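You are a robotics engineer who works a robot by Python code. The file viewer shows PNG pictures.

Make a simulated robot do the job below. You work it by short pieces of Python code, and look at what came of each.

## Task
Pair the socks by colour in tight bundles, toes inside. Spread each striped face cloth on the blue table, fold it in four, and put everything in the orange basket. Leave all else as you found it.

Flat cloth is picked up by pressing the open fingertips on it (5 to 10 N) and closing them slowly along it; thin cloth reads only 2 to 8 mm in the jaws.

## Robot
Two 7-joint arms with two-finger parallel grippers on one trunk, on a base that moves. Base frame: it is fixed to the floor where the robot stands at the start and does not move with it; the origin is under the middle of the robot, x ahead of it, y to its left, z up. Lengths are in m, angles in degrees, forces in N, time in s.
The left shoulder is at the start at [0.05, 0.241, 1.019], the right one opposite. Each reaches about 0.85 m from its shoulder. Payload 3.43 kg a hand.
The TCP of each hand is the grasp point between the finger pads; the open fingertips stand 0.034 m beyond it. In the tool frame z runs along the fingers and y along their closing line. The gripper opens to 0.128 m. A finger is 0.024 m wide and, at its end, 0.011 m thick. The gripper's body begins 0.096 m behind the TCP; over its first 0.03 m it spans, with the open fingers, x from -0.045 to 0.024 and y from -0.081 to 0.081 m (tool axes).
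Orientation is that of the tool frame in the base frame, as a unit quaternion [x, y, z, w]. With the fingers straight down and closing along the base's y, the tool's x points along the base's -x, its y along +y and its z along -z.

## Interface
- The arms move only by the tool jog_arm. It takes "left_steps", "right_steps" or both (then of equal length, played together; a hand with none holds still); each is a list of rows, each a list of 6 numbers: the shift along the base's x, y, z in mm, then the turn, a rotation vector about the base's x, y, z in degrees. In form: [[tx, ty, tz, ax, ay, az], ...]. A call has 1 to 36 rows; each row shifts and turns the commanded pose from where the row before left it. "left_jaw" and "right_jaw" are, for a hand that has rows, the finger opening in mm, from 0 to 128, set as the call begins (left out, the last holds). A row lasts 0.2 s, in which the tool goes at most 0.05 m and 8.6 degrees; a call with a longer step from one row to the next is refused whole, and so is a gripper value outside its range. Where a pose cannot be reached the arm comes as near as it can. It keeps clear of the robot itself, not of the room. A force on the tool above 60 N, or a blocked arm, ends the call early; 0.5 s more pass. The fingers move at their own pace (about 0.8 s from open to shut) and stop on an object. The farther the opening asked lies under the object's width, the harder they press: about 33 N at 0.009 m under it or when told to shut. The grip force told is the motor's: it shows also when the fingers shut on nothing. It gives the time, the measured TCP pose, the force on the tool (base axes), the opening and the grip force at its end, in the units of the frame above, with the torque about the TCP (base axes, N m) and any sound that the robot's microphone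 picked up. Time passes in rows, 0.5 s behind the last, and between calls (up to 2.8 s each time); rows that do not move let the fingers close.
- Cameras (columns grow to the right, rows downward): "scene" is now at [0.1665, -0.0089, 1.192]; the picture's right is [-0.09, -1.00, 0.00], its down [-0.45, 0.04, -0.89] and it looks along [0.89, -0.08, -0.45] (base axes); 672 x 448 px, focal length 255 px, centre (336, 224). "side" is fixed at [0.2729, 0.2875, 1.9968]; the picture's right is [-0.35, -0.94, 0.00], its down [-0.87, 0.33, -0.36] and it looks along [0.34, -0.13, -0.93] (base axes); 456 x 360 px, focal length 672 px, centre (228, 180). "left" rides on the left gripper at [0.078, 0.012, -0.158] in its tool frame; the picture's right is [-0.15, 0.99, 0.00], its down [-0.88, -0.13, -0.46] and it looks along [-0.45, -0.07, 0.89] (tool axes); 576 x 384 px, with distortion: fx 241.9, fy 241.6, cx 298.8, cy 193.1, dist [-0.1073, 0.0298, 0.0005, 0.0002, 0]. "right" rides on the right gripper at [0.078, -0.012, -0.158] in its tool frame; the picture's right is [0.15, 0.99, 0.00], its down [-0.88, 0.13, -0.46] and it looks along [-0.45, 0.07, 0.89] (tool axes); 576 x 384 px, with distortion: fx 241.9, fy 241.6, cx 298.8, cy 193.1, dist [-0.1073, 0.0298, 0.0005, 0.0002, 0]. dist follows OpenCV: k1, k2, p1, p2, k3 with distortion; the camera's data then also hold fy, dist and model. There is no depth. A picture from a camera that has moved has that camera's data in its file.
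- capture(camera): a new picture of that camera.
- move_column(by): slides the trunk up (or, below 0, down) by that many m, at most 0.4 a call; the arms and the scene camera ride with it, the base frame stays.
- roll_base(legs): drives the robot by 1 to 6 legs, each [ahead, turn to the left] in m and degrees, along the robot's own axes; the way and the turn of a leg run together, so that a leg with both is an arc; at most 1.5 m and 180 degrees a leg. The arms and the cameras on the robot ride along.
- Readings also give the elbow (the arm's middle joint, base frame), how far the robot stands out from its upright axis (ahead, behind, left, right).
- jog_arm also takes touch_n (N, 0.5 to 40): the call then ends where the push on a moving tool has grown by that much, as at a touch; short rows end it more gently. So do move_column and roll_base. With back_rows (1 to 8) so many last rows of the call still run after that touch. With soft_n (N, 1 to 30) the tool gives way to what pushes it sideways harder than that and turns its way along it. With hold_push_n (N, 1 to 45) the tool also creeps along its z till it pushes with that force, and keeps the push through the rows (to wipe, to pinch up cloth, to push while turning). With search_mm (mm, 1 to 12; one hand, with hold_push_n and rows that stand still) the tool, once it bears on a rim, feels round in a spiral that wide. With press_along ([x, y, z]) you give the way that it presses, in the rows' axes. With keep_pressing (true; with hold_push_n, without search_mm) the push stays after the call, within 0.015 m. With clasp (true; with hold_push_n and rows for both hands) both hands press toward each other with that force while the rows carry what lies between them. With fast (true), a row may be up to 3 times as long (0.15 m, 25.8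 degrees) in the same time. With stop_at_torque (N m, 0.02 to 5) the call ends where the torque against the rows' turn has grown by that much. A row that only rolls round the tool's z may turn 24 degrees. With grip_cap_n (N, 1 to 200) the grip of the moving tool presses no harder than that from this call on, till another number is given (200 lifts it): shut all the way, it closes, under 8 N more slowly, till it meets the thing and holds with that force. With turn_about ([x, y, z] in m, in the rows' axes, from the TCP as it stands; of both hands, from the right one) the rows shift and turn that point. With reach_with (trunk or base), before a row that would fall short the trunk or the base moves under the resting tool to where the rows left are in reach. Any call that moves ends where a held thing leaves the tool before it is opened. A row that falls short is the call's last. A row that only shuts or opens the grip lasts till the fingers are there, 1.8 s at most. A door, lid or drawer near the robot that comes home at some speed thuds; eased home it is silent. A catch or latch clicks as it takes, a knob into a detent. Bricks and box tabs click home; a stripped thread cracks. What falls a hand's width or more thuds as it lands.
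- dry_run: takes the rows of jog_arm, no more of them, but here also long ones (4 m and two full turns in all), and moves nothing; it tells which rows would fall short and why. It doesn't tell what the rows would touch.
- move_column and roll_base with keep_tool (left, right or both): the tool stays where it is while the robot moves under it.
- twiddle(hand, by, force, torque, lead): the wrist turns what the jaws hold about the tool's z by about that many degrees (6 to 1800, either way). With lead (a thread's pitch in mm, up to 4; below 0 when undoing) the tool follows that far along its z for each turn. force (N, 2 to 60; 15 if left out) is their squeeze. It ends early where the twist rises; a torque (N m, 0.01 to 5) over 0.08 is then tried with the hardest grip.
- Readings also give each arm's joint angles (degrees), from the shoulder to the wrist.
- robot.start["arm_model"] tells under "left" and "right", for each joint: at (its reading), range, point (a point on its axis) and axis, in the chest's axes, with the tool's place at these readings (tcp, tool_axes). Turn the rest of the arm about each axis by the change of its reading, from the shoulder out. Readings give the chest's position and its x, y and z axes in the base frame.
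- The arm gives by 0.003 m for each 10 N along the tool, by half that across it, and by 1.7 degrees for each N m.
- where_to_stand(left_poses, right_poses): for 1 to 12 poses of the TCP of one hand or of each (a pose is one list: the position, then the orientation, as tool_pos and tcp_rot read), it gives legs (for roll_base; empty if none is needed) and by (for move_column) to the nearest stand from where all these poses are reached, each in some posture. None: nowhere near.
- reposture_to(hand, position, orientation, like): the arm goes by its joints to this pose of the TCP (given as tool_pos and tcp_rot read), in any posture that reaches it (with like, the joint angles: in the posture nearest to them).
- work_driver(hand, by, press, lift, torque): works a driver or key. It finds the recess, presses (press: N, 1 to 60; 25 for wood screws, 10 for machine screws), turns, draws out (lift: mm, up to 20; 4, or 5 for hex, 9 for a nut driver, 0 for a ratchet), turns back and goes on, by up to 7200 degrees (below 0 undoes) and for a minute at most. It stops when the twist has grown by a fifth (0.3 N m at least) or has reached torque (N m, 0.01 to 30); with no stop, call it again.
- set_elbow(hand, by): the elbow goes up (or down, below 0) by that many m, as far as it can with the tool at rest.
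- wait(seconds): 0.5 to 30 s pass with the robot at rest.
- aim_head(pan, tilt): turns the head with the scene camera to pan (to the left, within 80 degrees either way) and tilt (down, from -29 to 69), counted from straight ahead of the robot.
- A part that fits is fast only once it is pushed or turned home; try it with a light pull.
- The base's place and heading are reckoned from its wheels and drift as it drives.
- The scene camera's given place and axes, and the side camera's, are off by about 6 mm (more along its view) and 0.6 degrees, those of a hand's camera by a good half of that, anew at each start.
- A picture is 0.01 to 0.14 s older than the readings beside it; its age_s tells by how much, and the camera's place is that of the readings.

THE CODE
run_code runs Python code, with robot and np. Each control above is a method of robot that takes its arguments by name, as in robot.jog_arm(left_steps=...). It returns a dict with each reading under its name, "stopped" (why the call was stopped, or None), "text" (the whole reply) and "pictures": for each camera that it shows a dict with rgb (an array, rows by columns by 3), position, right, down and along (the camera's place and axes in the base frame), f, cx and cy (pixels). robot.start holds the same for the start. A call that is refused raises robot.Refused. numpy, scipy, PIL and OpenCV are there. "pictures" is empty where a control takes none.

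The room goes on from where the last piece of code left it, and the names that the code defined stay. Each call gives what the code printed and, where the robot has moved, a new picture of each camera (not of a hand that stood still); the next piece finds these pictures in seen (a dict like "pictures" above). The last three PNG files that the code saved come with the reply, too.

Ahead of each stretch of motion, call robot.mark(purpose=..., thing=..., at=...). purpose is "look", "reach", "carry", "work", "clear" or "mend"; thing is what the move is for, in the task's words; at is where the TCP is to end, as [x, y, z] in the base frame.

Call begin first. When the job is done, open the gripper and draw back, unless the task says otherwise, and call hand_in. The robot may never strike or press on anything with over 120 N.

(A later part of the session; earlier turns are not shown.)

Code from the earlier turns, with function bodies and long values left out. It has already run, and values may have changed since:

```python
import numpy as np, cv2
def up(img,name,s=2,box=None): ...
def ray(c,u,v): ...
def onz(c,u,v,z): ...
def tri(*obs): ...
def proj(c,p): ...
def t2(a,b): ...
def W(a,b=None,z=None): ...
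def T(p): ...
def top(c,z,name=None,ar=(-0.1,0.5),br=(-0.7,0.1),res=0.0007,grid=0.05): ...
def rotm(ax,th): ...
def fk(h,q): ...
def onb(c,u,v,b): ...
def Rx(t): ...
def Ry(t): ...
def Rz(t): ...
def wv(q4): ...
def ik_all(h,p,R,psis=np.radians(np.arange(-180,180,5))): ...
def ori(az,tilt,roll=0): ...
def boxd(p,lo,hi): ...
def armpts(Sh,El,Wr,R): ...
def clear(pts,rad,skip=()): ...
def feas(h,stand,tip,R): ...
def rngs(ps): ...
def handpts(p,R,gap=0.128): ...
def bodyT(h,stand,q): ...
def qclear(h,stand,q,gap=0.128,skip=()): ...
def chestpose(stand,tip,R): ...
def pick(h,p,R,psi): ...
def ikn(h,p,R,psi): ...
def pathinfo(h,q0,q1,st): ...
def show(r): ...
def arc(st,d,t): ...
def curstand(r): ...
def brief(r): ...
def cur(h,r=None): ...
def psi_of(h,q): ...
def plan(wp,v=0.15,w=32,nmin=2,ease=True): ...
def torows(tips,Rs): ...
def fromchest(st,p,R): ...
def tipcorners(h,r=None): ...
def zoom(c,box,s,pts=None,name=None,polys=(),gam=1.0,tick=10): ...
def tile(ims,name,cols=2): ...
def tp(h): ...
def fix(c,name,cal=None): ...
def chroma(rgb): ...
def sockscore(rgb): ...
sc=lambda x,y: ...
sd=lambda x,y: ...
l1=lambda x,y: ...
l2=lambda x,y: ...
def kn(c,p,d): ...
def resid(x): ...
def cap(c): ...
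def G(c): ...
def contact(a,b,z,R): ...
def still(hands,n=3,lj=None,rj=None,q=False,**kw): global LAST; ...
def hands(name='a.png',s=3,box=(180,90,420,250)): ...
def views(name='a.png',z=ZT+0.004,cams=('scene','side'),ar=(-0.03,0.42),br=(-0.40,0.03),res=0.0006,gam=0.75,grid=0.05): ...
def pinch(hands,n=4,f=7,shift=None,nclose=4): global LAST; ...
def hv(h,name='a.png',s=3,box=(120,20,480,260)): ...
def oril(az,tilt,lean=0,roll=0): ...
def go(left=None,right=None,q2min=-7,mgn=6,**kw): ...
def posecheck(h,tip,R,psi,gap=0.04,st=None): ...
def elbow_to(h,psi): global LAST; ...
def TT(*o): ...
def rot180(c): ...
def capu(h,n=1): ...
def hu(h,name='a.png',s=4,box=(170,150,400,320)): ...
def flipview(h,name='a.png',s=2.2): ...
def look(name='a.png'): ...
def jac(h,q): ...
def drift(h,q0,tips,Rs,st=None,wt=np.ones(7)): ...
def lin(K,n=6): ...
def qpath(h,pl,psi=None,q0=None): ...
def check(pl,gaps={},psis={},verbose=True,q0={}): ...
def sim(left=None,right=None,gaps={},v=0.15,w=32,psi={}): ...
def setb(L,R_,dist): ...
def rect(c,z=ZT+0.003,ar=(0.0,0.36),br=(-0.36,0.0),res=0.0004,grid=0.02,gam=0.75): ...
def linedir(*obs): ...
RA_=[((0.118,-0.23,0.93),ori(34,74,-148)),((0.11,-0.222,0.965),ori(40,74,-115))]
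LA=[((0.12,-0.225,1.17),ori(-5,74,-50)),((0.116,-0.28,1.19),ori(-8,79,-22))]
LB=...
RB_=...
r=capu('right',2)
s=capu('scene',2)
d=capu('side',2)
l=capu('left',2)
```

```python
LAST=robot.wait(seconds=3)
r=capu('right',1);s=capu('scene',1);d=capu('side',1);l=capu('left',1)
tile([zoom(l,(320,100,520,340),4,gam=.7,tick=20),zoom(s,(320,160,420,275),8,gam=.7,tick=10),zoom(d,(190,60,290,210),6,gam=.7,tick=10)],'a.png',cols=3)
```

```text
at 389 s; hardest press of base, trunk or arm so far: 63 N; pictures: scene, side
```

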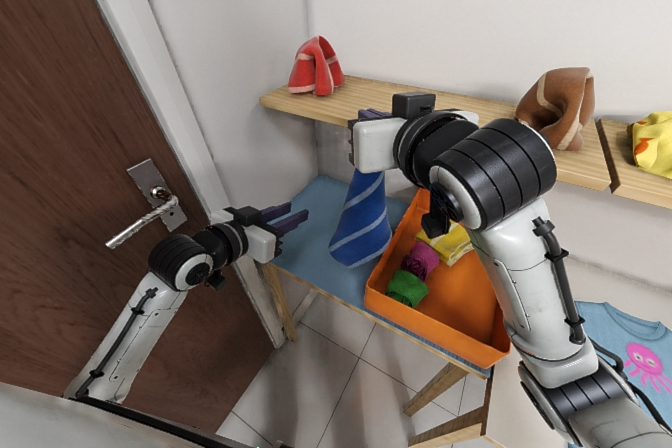

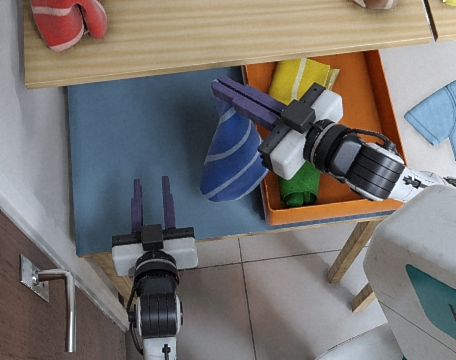

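View /workdir/runs/start0/a.png

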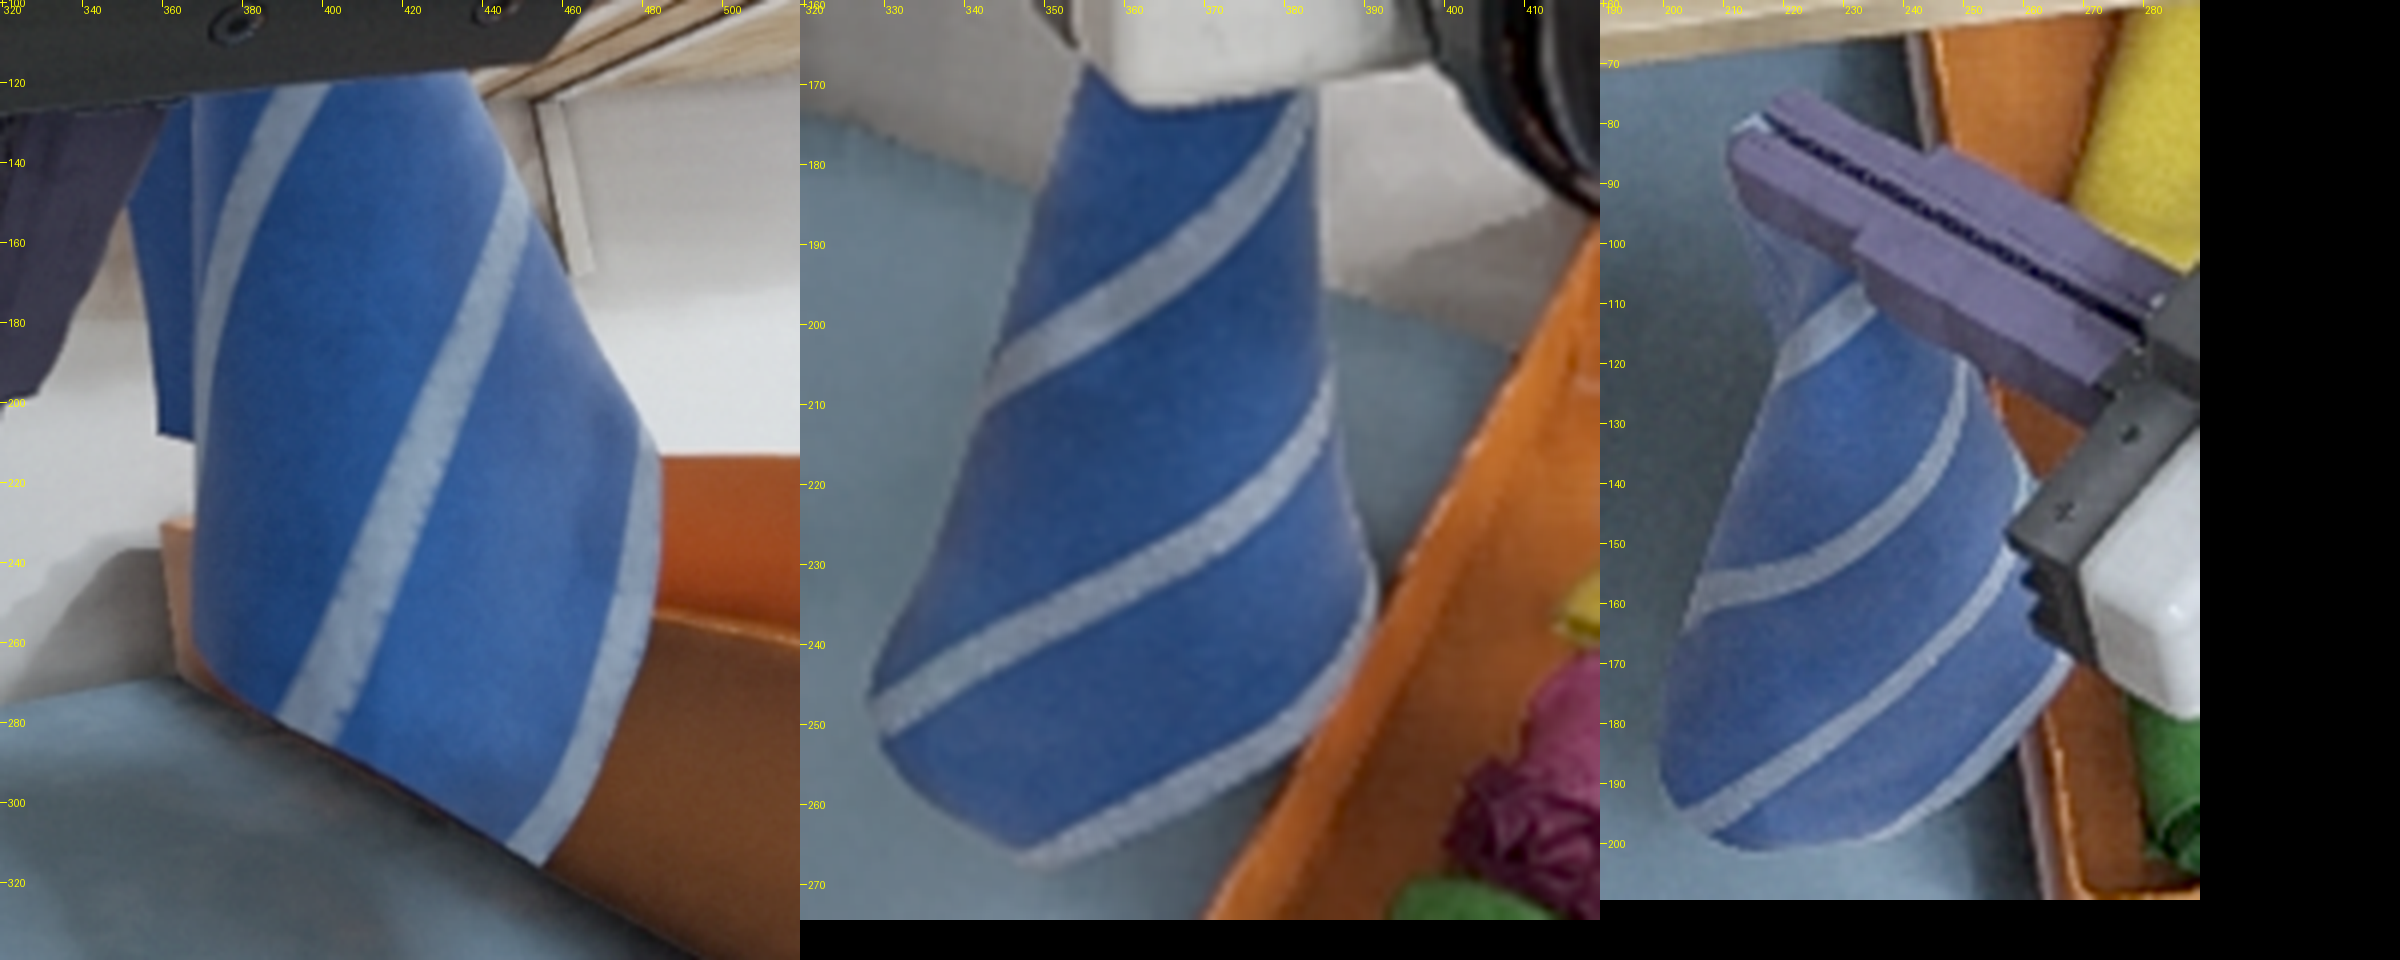

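```python
for az,b in((75,-0.27),(88,-0.26),(100,-0.25)):
    print(az);sim([((0.06,-0.165,0.92),ori(-12,68))],[((0.105,b,1.145),ori(az,77))],w=35)
```

```text
75
  chk left rows 6 psi 27>43 arm 0.001 handle@6 hand 0.000 handle@6 joint (12.6, 'q4', 0) q2min 23 qend [ -5.  37.  -2. 126.  44. -45.  -4.]
  chk right rows 6 psi 30>31 arm 0.066 bF@1 hand 0.062 shelf@0 joint (23.4, 'q4', 0) q2min 1 qend [ 50.  12. -31. 109.  55. -62.  -2.]
  hands apart 0.165
88
  chk left rows 8 psi 27>43 arm 0.001 handle@8 hand 0.000 handle@8 joint (12.6, 'q4', 0) q2min 23 qend [ -5.  37.  -2. 126.  44. -45.  -4.]
  chk right rows 8 psi 30>31 arm 0.066 bF@1 hand 0.045 shelf@8 joint (23.4, 'q4', 0) q2min 1 qend [ 54.  12. -30.  96.  76. -63. -22.]
  hands apart 0.165
100
  chk left rows 10 psi 27>43 arm 0.001 handle@10 hand 0.000 handle@10 joint (12.6, 'q4', 0) q2min 23 qend [ -5.  37.  -2. 126.  44. -45.  -4.]
  chk right rows 10 psi 30>28 arm 0.038 shelf@10 hand 0.001 shelf@10 joint (23.4, 'q4', 0) q2min 1 qend [ 60.   8. -28.  80.  90. -70. -40.]
  hands apart 0.165
at 389 s; hardest press of base, trunk or arm so far: 63 N; pictures: none, as the robot has not moved
```

```python
go(right=[((0.11,-0.272,1.145),ori(86,77))],w=24)
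LAST=robot.wait(seconds=2)
r=capu('right',1);s=capu('scene',1);d=capu('side',1);l=capu('left',1)
tile([zoom(l,(300,100,500,340),3.6,gam=.7,tick=20),zoom(s,(310,120,420,275),5.5,gam=.7,tick=10),zoom(d,(170,60,270,210),5.5,gam=.7,tick=10)],'a.png',cols=3)
```

```text
chk right rows 10 psi 30>30 arm 0.066 bF@1 hand 0.048 shelf@10 joint (23.4, 'q4', 1) q2min 1 qend [ 53.  13. -29.  98.  75. -63. -20.]
  hands apart 0.165
t 391.3 stopped None stand [-0.403 -0.505 15.12   1.169]
  left tip [ 0.0605 -0.1654  0.9201] az/tilt [-0.2 67.3] F [-0.7  3.3  2.5] gap 0.0364 grip 0.0 q [-4.9, 23.2, -4.3, 131.4, 19.8, -54.3, 6.3] elb [-0.453 -0.145  0.883]
  right tip [ 0.11   -0.2722  1.146 ] az/tilt [85.9 77.2] F [-0.7  0.9 -2.2] gap 0.0027 grip 23.8 q [53.3, 13.4, -28.9, 98.2, 74.8, -62.7, -20.5] elb [-0.03  -0.719  1.002]
   right joints allow a turn about the tool's z of [200.0, -150.0]
   hardest press of base, trunk or arm so far 63 N
   stops so far 2
  psi [27, 31]
at 394 s; hardest press of base, trunk or arm so far: 63 N; pictures: scene, right, side
```

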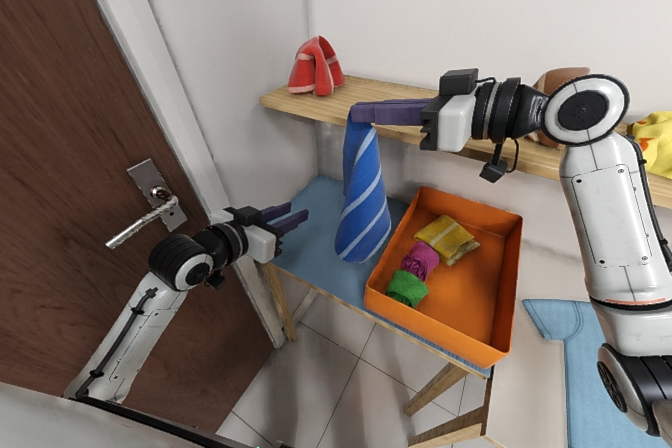

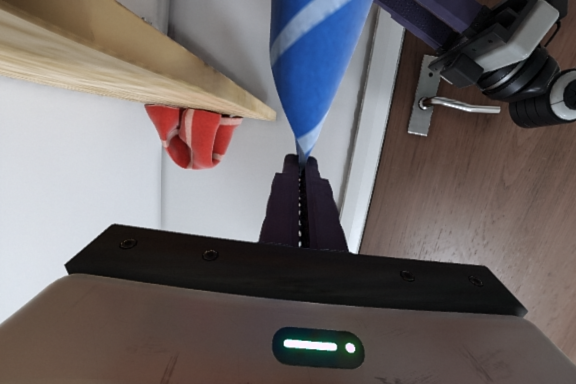

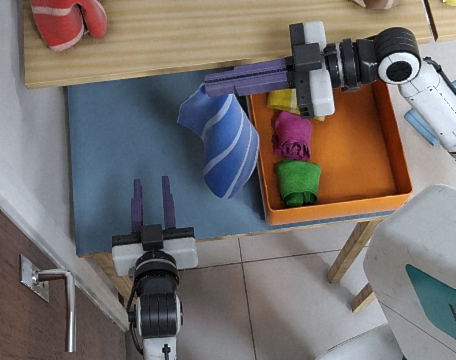

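View /workdir/runs/start0/a.png

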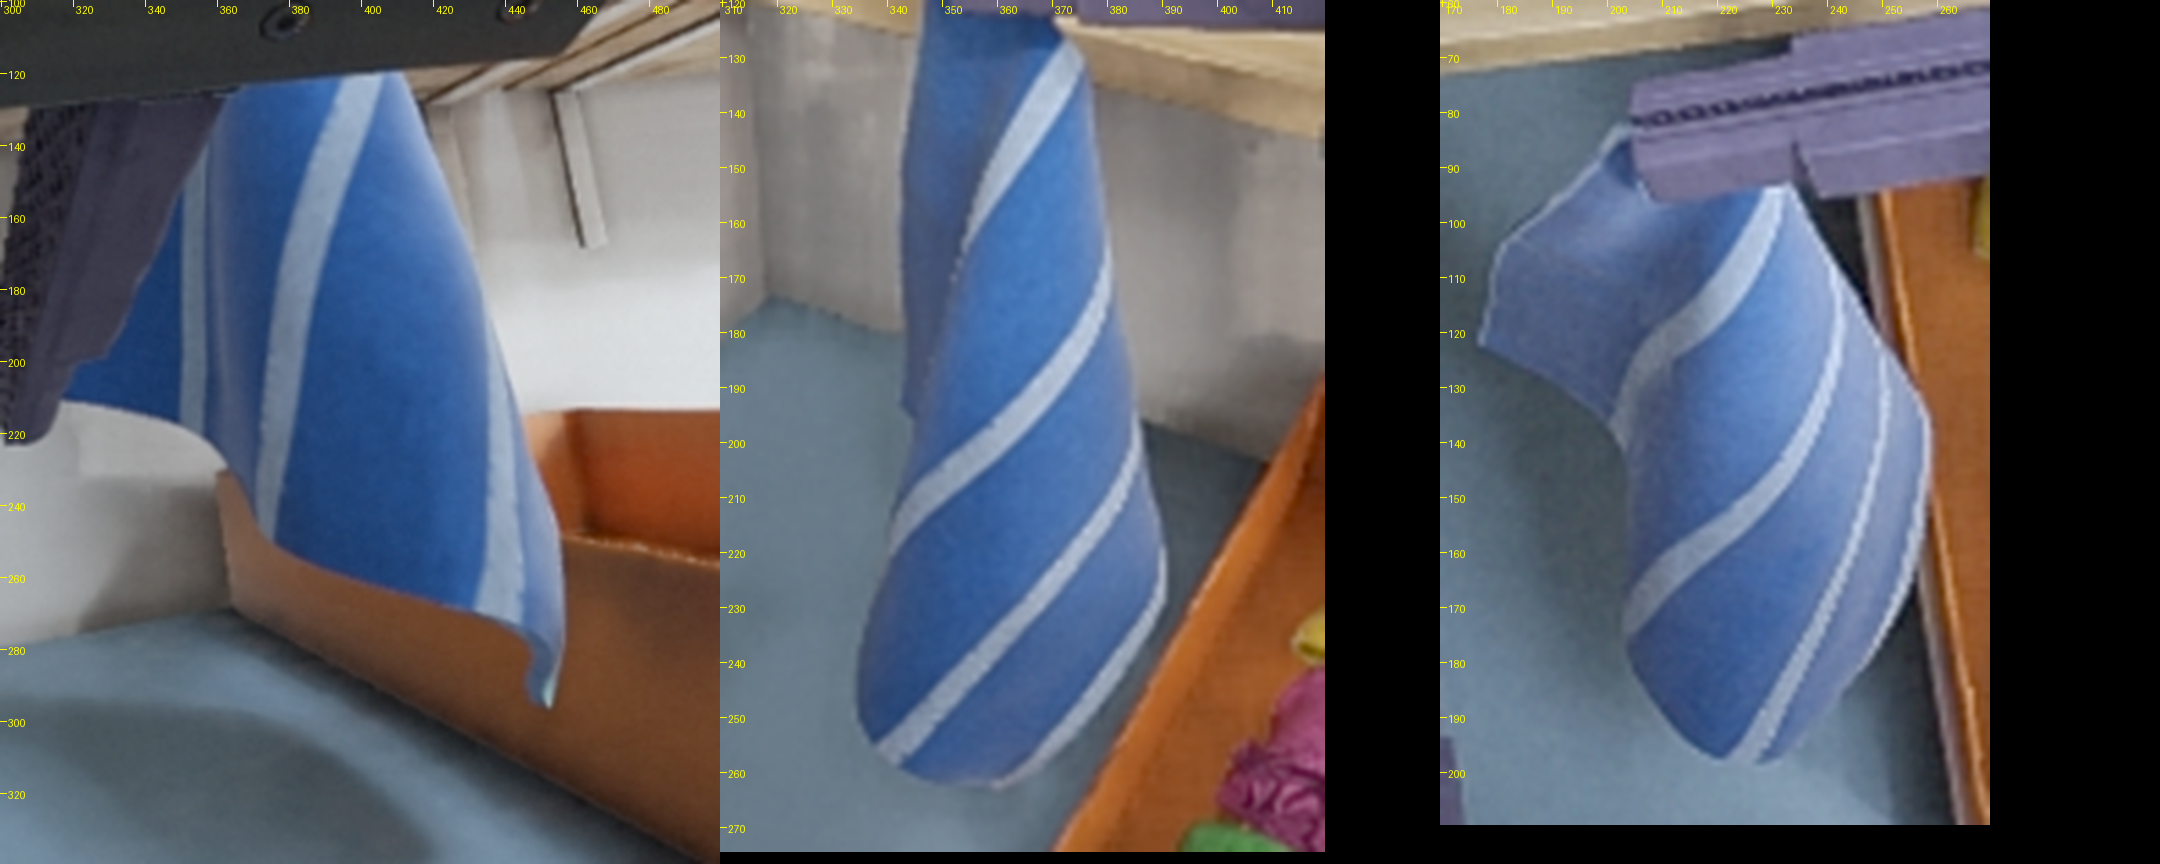

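```python
S=TT((d,177,122),(s,342.5,195));print('S',S,proj(l,[W(S[0])]))
print('stripe3 end',TT((d,202,138),(l,353.5,219)),'stripe2 end',TT((d,204.5,174),(l,373,248),(s,341,217)),'stripe1 end',TT((d,225,198),(l,438,270),(s,340,256)),'kink',TT((d,180.5,104),(s,343,155)))
sh=np.array([0.0,0.045,0.03])
for az,tl_ in((12,92),(20,95),(25,88)):
    RL=ori(az,tl_);g=S[0]+sh+np.array([-0.005,-0.008,0.002])+0.012*RL[:,2]
    print(az,tl_,g);sim([((0.10,-0.175,0.905),ori(az/2,80)),(g-[0,0,0.04],RL),(g,RL)],[((0.11,-0.255,1.16),ori(86,77)),((0.11,-0.227,1.176),ori(86,77)),((0.11,-0.227,1.176),ori(86,77))],gaps={'left':36})
```

```text
S (array([ 0.1769, -0.2186,  0.9041]), [0.001, 0.001]) [[311.6559 219.3202]]
stripe3 end (array([ 0.142 , -0.2618,  0.8995]), [0.0011, 0.0011]) stripe2 end (array([ 0.0928, -0.2557,  0.8842]), [0.0133, 0.0126, 0.0235]) stripe1 end (array([ 0.0387, -0.2887,  0.8571]), [0.0007, 0.0006, 0.0011]) kink (array([ 0.1455, -0.2319,  1.0356]), [0.0014, 0.0014])
12 92 [ 0.1836 -0.1791  0.9365]
  chk left rows 8 psi 27>-9 arm 0.054 handle@0 hand 0.017 table@6 joint (12.6, 'q4', 0) q2min -8 qend [  4.  -8.  -5. 102. -10. -14.   2.]
  chk right rows 8 psi 31>31 arm 0.074 shelf@0 hand 0.048 shelf@0 joint (30.0, 'q2', 6) q2min 7 qend [ 60.   7. -32.  91.  71. -62. -17.]
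  hands apart 0.196
20 95 [ 0.1831 -0.1775  0.9371]
  chk left rows 8 psi 27>-28 arm 0.054 handle@0 hand 0.005 table@6 joint (0.1, 'q2', 6) q2min -23 qend [  3. -22.   2.  98. -27.  -4.   4.]
  chk right rows 8 psi 31>31 arm 0.074 shelf@0 hand 0.048 shelf@0 joint (30.0, 'q2', 6) q2min 7 qend [ 60.   7. -32.  91.  71. -62. -17.]
  hands apart 0.196
25 88 [ 0.1828 -0.1765  0.9357]
  chk left rows 8 psi 27>-36 arm 0.054 handle@0 hand 0.028 table@6 joint (-8.5, 'q2', 6) q2min -31 qend [  4. -30.   3. 100. -39. -14.   8.]
  chk right rows 8 psi 31>31 arm 0.074 shelf@0 hand 0.048 shelf@0 joint (30.0, 'q2', 6) q2min 7 qend [ 60.   7. -32.  91.  71. -62. -17.]
  hands apart 0.173
at 394 s; hardest press of base, trunk or arm so far: 63 N; pictures: none, as the robot has not moved
```

```python
LW=[((0.02,-0.14,0.875),ori(8,60)),((0.005,-0.125,0.845),ori(12,55))]
RW=[((0.125,-0.21,1.135),ori(70,77)),((0.13,-0.165,1.115),ori(58,77))]
sim(LW,RW,psi={'right':60,'left':15})
RW2=[((0.138,-0.215,1.04),ori(56,74)),((0.155,-0.285,0.945),ori(52,65)),((0.17,-0.335,0.865),ori(45,55))]
sim(LW+[LW[-1]]*3,RW+RW2,psi={'right':60,'left':15});sim(LW,RW,psi={'right':60});
```

```text
chk left rows 6 psi 15>10 arm 0.059 handle@0 hand 0.021 handle@5 joint (9.9, 'q4', 3) q2min 8 qend [-12.   8.   4. 133.  10. -65.  -0.]
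  chk right rows 6 psi 60>54 arm 0.077 shelf@0 hand 0.033 shelf@6 joint (28.0, 'q2', 6) q2min 5 qend [ 65.   5. -61.  95.  20. -52.  40.]
  hands apart 0.165
  chk left rows 16 psi 15>10 arm 0.059 handle@0 hand 0.021 handle@4 joint (9.9, 'q4', 3) q2min 8 qend [-12.   8.   4. 133.  10. -65.  -0.]
  chk right rows 16 psi 60>58 arm 0.077 shelf@0 hand 0.015 bL@16 joint (28.7, 'q2', 5) q2min 6 qend [ 47.  26. -65. 103.  18. -56.  43.]
  hands apart 0.136
  chk left rows 6 psi 27>22 arm 0.054 handle@0 hand 0.021 handle@5 joint (9.9, 'q4', 3) q2min 18 qend [-13.  18.  -2. 133.   9. -64.  12.]
  chk right rows 6 psi 60>54 arm 0.077 shelf@0 hand 0.033 shelf@6 joint (28.0, 'q2', 6) q2min 5 qend [ 65.   5. -61.  95.  20. -52.  40.]
  hands apart 0.165
at 394 s; hardest press of base, trunk or arm so far: 63 N; pictures: none, as the robot has not moved
```

```python
elbow_to('right',62)
go(left=LW,right=RW,v=0.12,w=26,quiet=True)
go(right=RW2,v=0.13)
l=capu('left',2)
tile([rect(capu('scene',2),res=0.0005),rect(capu('side',2),res=0.0005)],'a.png')
zoom(l,(200,100,576,330),3.5,gam=.7,tick=20,name='b.png');
```

```text
elbow by 0.0847 psi 61 None
  chk right rows 13 psi 55>59 arm 0.091 shelf@7 hand 0.015 bL@13 joint (28.6, 'q2', 0) q2min 6 qend [ 48.  26. -67. 103.  18. -56.  44.]
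  hands apart 0.136
t 402.3 stopped None stand [-0.403 -0.505 15.12   1.169]
  left tip [ 0.0046 -0.1249  0.8452] az/tilt [12.1 54.8] F [0.4 1.8 2.8] gap 0.0364 grip 0.0 q [-12.4, 17.6, -1.1, 132.8, 9.0, -64.2, 11.4] elb [-0.485 -0.181  0.876]
  right tip [ 0.1696 -0.3357  0.8645] az/tilt [45.  54.9] F [ 0.3  3.1 -0.2] gap 0.0027 grip 23.1 q [48.0, 26.0, -66.4, 102.7, 18.6, -55.7, 44.3] elb [-0.05  -0.783  0.983]
   right joints allow a turn about the tool's z of [130.0, -310.0]
   hardest press of base, trunk or arm so far 63 N
   stops so far 2
  psi [21, 59]
at 402 s; hardest press of base, trunk or arm so far: 63 N; pictures: scene, right, left, side, a.png, b.png
```

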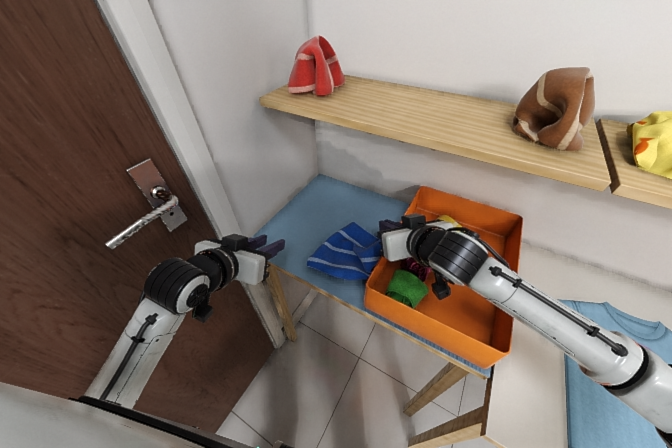

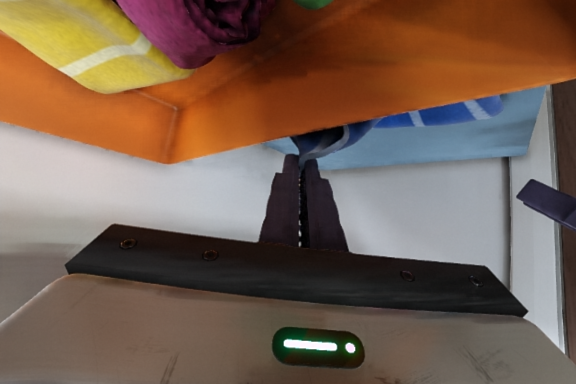

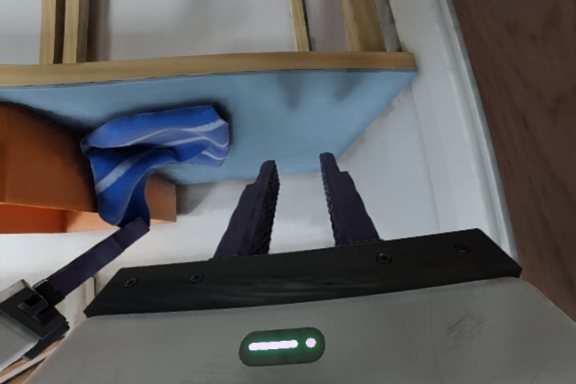

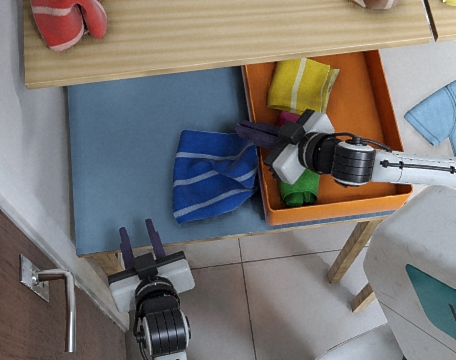

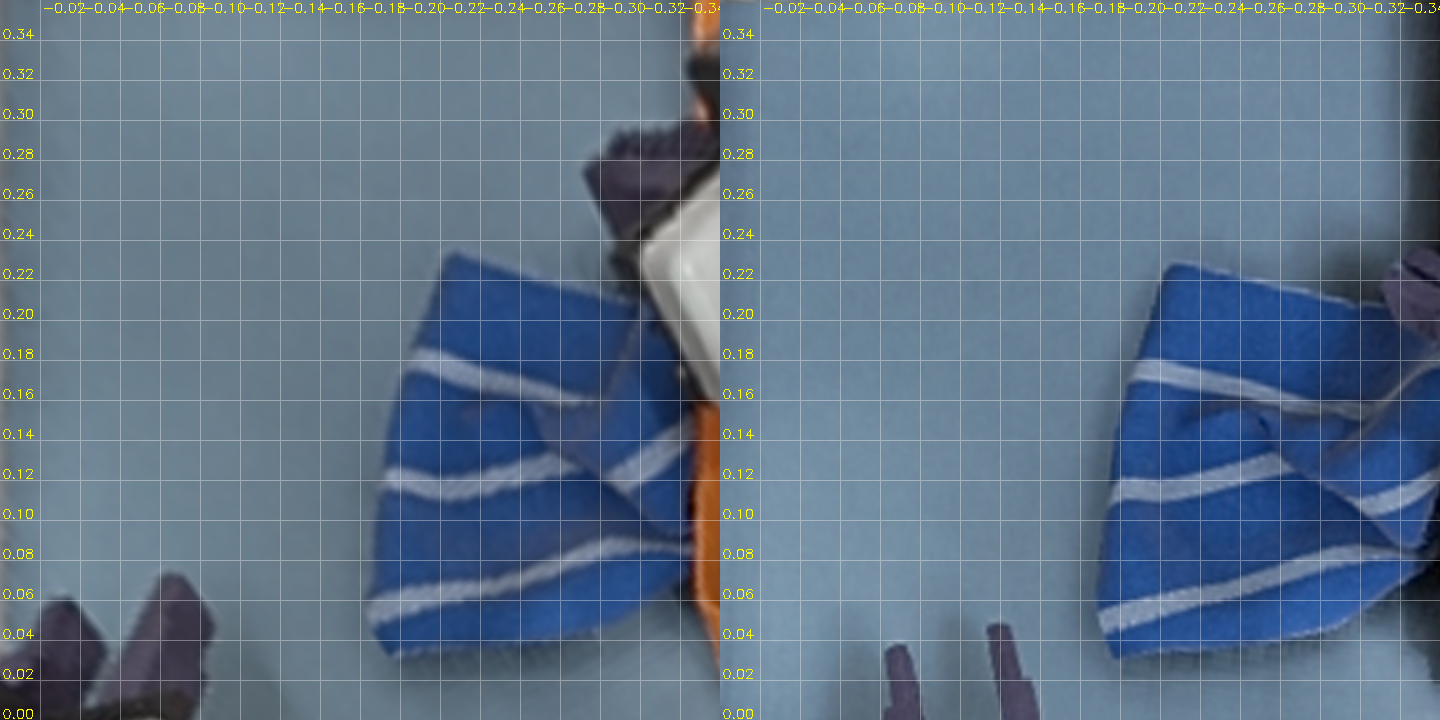

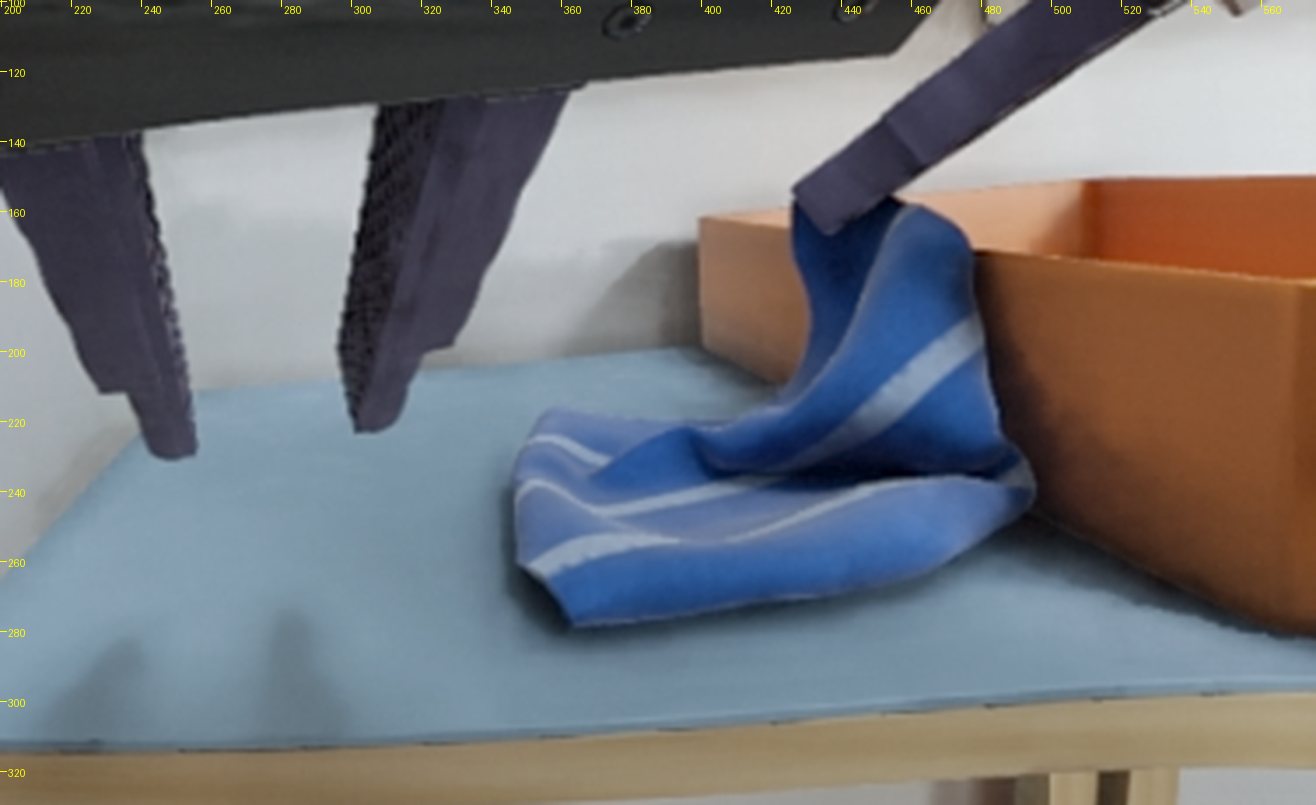

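```python
RL=ori(-6,37);cL=contact(0.212,-0.229,0.7635,RL)
robot.mark(purpose='reach',thing='blue face cloth',at=list(W(cL-0.034*RL[:,2])))
go(left=[((0.11,-0.175,0.835),ori(3,46)),(cL+[-0.008,0.006,0.025],RL)],lj=32,v=0.16)
l=capu('left',3);d=capu('side',3)
zoom(l,(170,160,440,384),5,gam=.7,tick=20,name='b.png');
```

```text
chk left rows 9 psi 21>17 arm 0.065 handle@0 hand 0.022 handle@0 joint (11.2, 'q4', 0) q2min 5 qend [ 35.   5. -20.  79.  17. -73.  -1.]
  hands apart 0.052
t 404.5 stopped None stand [-0.403 -0.506 15.126  1.169]
  left tip [ 0.2126 -0.2244  0.7949] az/tilt [-5.9 37. ] F [-1.7  2.9  3.6] gap 0.0323 grip 0.0 q [35.0, 5.3, -20.5, 78.5, 17.4, -72.8, -0.9] elb [-0.238 -0.188  0.927]
  right tip [ 0.1697 -0.3354  0.865 ] az/tilt [45. 55.] F [-0.2  2.4 -0.1] gap 0.0027 grip 23.3 q [48.0, 26.0, -66.4, 102.7, 18.5, -55.7, 44.3] elb [-0.05  -0.783  0.983]
   left joints allow a turn about the tool's z of [250.0, -100.0]
   hardest press of base, trunk or arm so far 63 N
   stops so far 2
  psi [17, 59]
at 404 s; hardest press of base, trunk or arm so far: 63 N; pictures: scene, left, side, b.png
```

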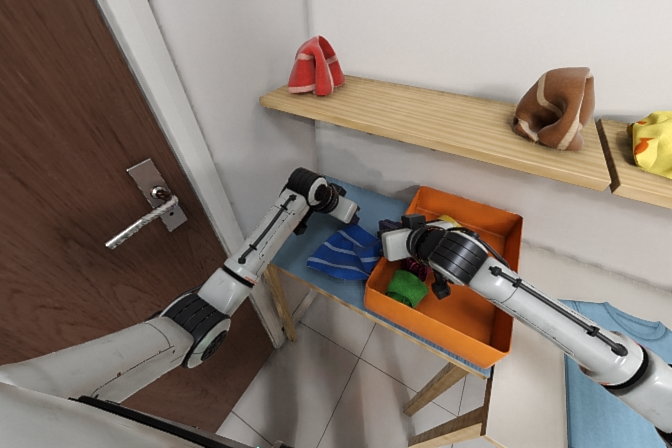

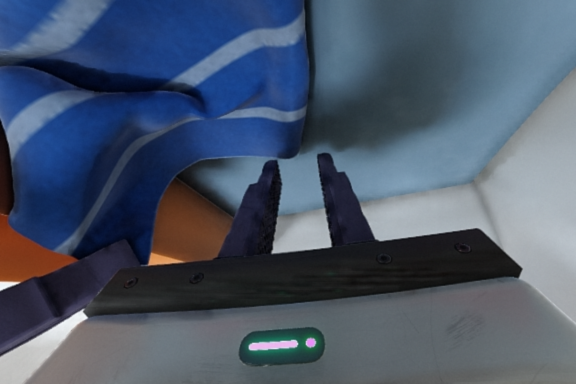

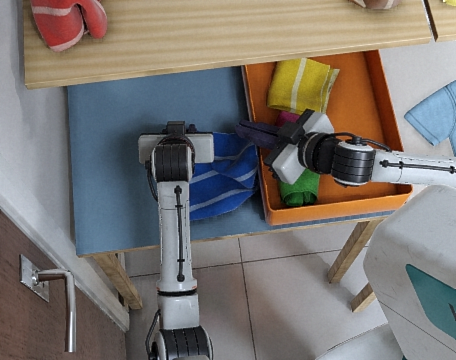

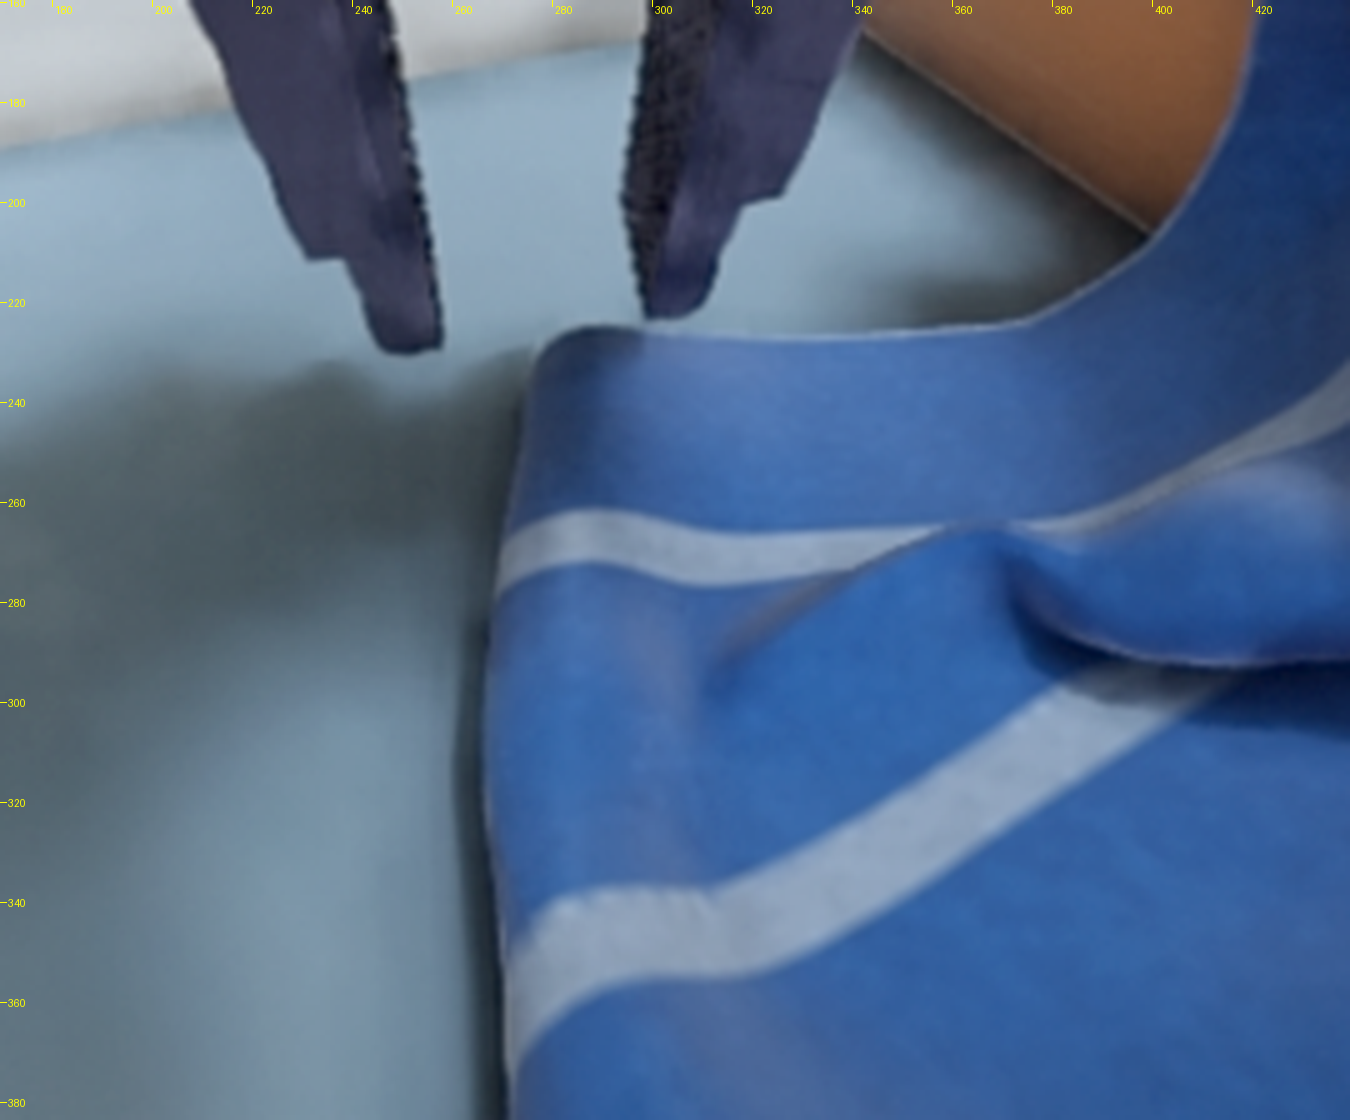

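```python
print(T(onz(l,290,225,0.772)),T(onz(l,274,240,0.767)),T(onz(l,320,227,0.765)))
cL=contact(0.2105,-0.2325,0.7640,RL)
go(left=[(cL+[0,0,0.002],RL)],v=0.07,quiet=True)
l=capu('left',2);i1=zoom(l,(190,160,370,300),4,gam=.7,tick=20)
pinch(['left'],n=3,f=6,shift={'left':-0.008*RL[:,1]},nclose=6)
l=capu('left',2);tile([i1,zoom(l,(190,160,370,300),4,gam=.7,tick=20)],'a.png')
```

```text
[ 0.225 -0.239  0.772] [ 0.2141 -0.2207  0.767 ] [ 0.2218 -0.2677  0.765 ]
pressed [('left', array([ 0.2188, -0.2333,  0.7713]), 5.9)]
t 408.1 stopped None stand [-0.404 -0.506 15.126  1.169]
  left tip [ 0.2181 -0.2411  0.7714] az/tilt [-6.4 37.6] F [-0.1  2.5  6.4] gap 0.0051 grip 24.2 q [34.1, 3.6, -21.8, 74.9, 15.9, -68.0, -0.8] elb [-0.238 -0.199  0.923]
  right tip [ 0.1693 -0.3355  0.8653] az/tilt [45.1 55. ] F [-0.3  2.2 -0.2] gap 0.0027 grip 23.5 q [48.0, 26.0, -66.4, 102.7, 18.5, -55.7, 44.3] elb [-0.05  -0.783  0.983]
   left joints allow a turn about the tool's z of [250.0, -100.0]
   hardest press of base, trunk or arm so far 63 N
   stops so far 2
at 408 s; hardest press of base, trunk or arm so far: 63 N; pictures: scene, left, side, a.png
```

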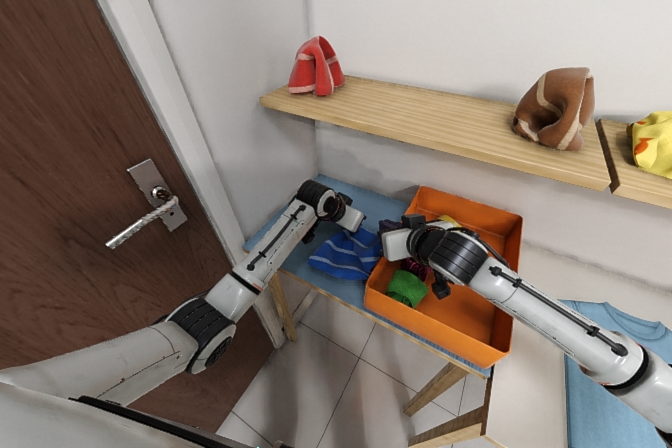

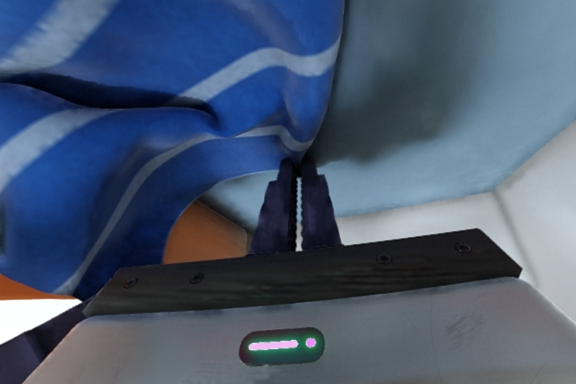

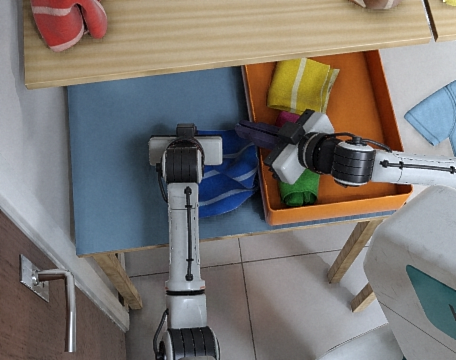

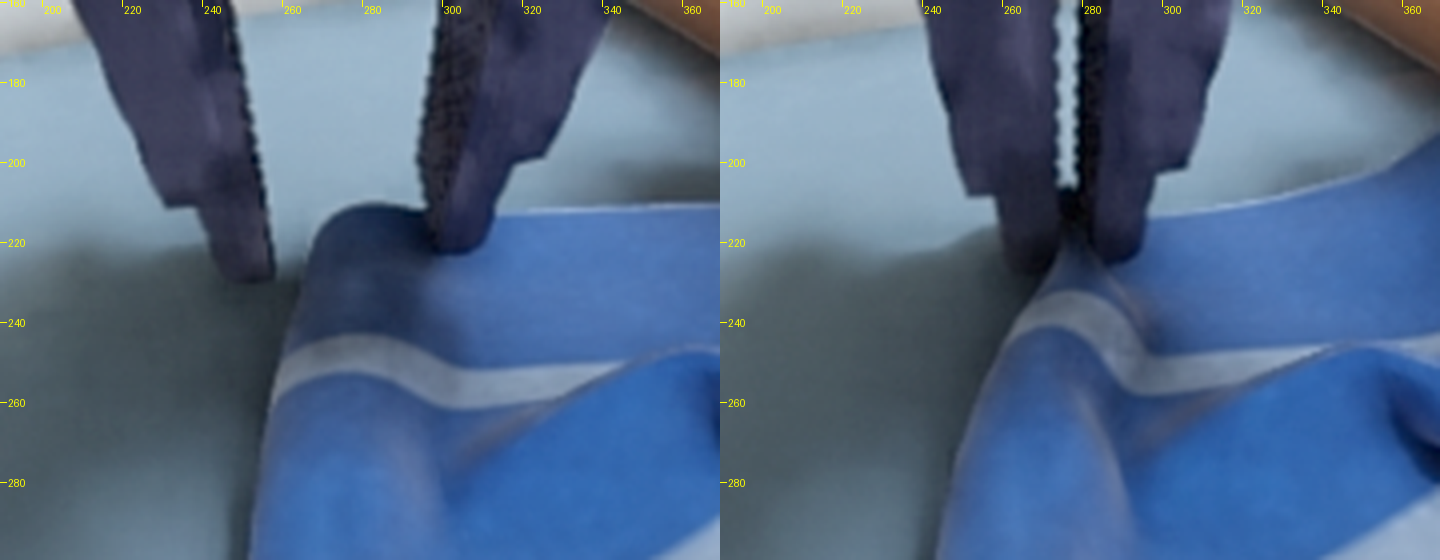

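```python
robot.mark(purpose='work',thing='blue face cloth',at=list(W(np.array([0.04,-0.21,1.04]))))
LU=[((0.185,-0.195,0.86),ori(-2,44)),((0.12,-0.145,0.965),ori(5,55)),((0.065,-0.125,1.03),ori(9,63))]
RU=[((0.155,-0.325,0.905),ori(40,58)),((0.11,-0.315,0.975),ori(35,64)),((0.065,-0.31,1.03),ori(32,69))]
sim(LU,RU);sim(LU,RU,psi={'left':8})
```

```text
chk left rows 12 psi 16>17 arm 0.041 handle@8 hand 0.039 handle@11 joint (7.8, 'q4', 12) q2min 4 qend [ 19.  18.  -1. 136.  18. -90.  11.]
  chk right rows 12 psi 59>49 arm 0.074 bF@12 hand 0.015 bL@0 joint (19.1, 'q6', 12) q2min 8 qend [ 51.   8. -69. 125.  -7. -96.  59.]
  hands apart 0.023
  chk left rows 12 psi 8>8 arm 0.060 handle@11 hand 0.039 handle@11 joint (7.8, 'q4', 12) q2min -1 qend [ 20.  10.   3. 136.  14. -92.   3.]
  chk right rows 12 psi 59>49 arm 0.074 bF@12 hand 0.015 bL@0 joint (19.1, 'q6', 12) q2min 8 qend [ 51.   8. -69. 125.  -7. -96.  59.]
  hands apart 0.023
at 408 s; hardest press of base, trunk or arm so far: 63 N; pictures: none, as the robot has not moved
```

```python
go(left=LU,right=RU,v=0.16)
s=capu('scene',1);d=capu('side',1);l=capu('left',1);r=capu('right',1)
tile([zoom(s,(230,110,420,300),4.5,gam=.7,tick=20),zoom(d,(70,100,280,270),4.5,gam=.7,tick=20),zoom(l,(200,170,576,384),2.3,gam=.7,tick=20),zoom(r,(20,150,380,384),2.3,gam=.7,tick=20)],'a.png',cols=2)
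```

```text
chk left rows 12 psi 16>17 arm 0.041 handle@8 hand 0.039 handle@11 joint (7.8, 'q4', 12) q2min 4 qend [ 19.  18.  -1. 136.  18. -90.  11.]
  chk right rows 12 psi 59>49 arm 0.074 bF@12 hand 0.015 bL@0 joint (19.1, 'q6', 12) q2min 8 qend [ 51.   8. -69. 125.  -7. -96.  59.]
  hands apart 0.023
t 410.8 stopped None stand [-0.403 -0.506 15.12   1.169]
  left tip [ 0.0644 -0.126   1.0274] az/tilt [ 9.  62.4] F [-0.5  0.8  2. ] gap 0.0048 grip 22.8 q [19.5, 18.5, -1.2, 136.3, 17.9, -90.3, 11.5] elb [-0.33  -0.135  0.898]
  right tip [ 0.0646 -0.3096  1.0303] az/tilt [32.3 68.9] F [ 0.6  4.5 -3.3] gap 0.0027 grip 24.1 q [50.4, 8.0, -68.3, 124.7, -7.0, -95.8, 58.6] elb [-0.051 -0.686  0.978]
   left joints allow a turn about the tool's z of [240.0, -80.0]
   right joints allow a turn about the tool's z of [90.0, -280.0]
   hardest press of base, trunk or arm so far 63 N
   stops so far 2
  psi [18, 49]
at 414 s; hardest press of base, trunk or arm so far: 63 N; pictures: scene, right, left, side, a.png
```

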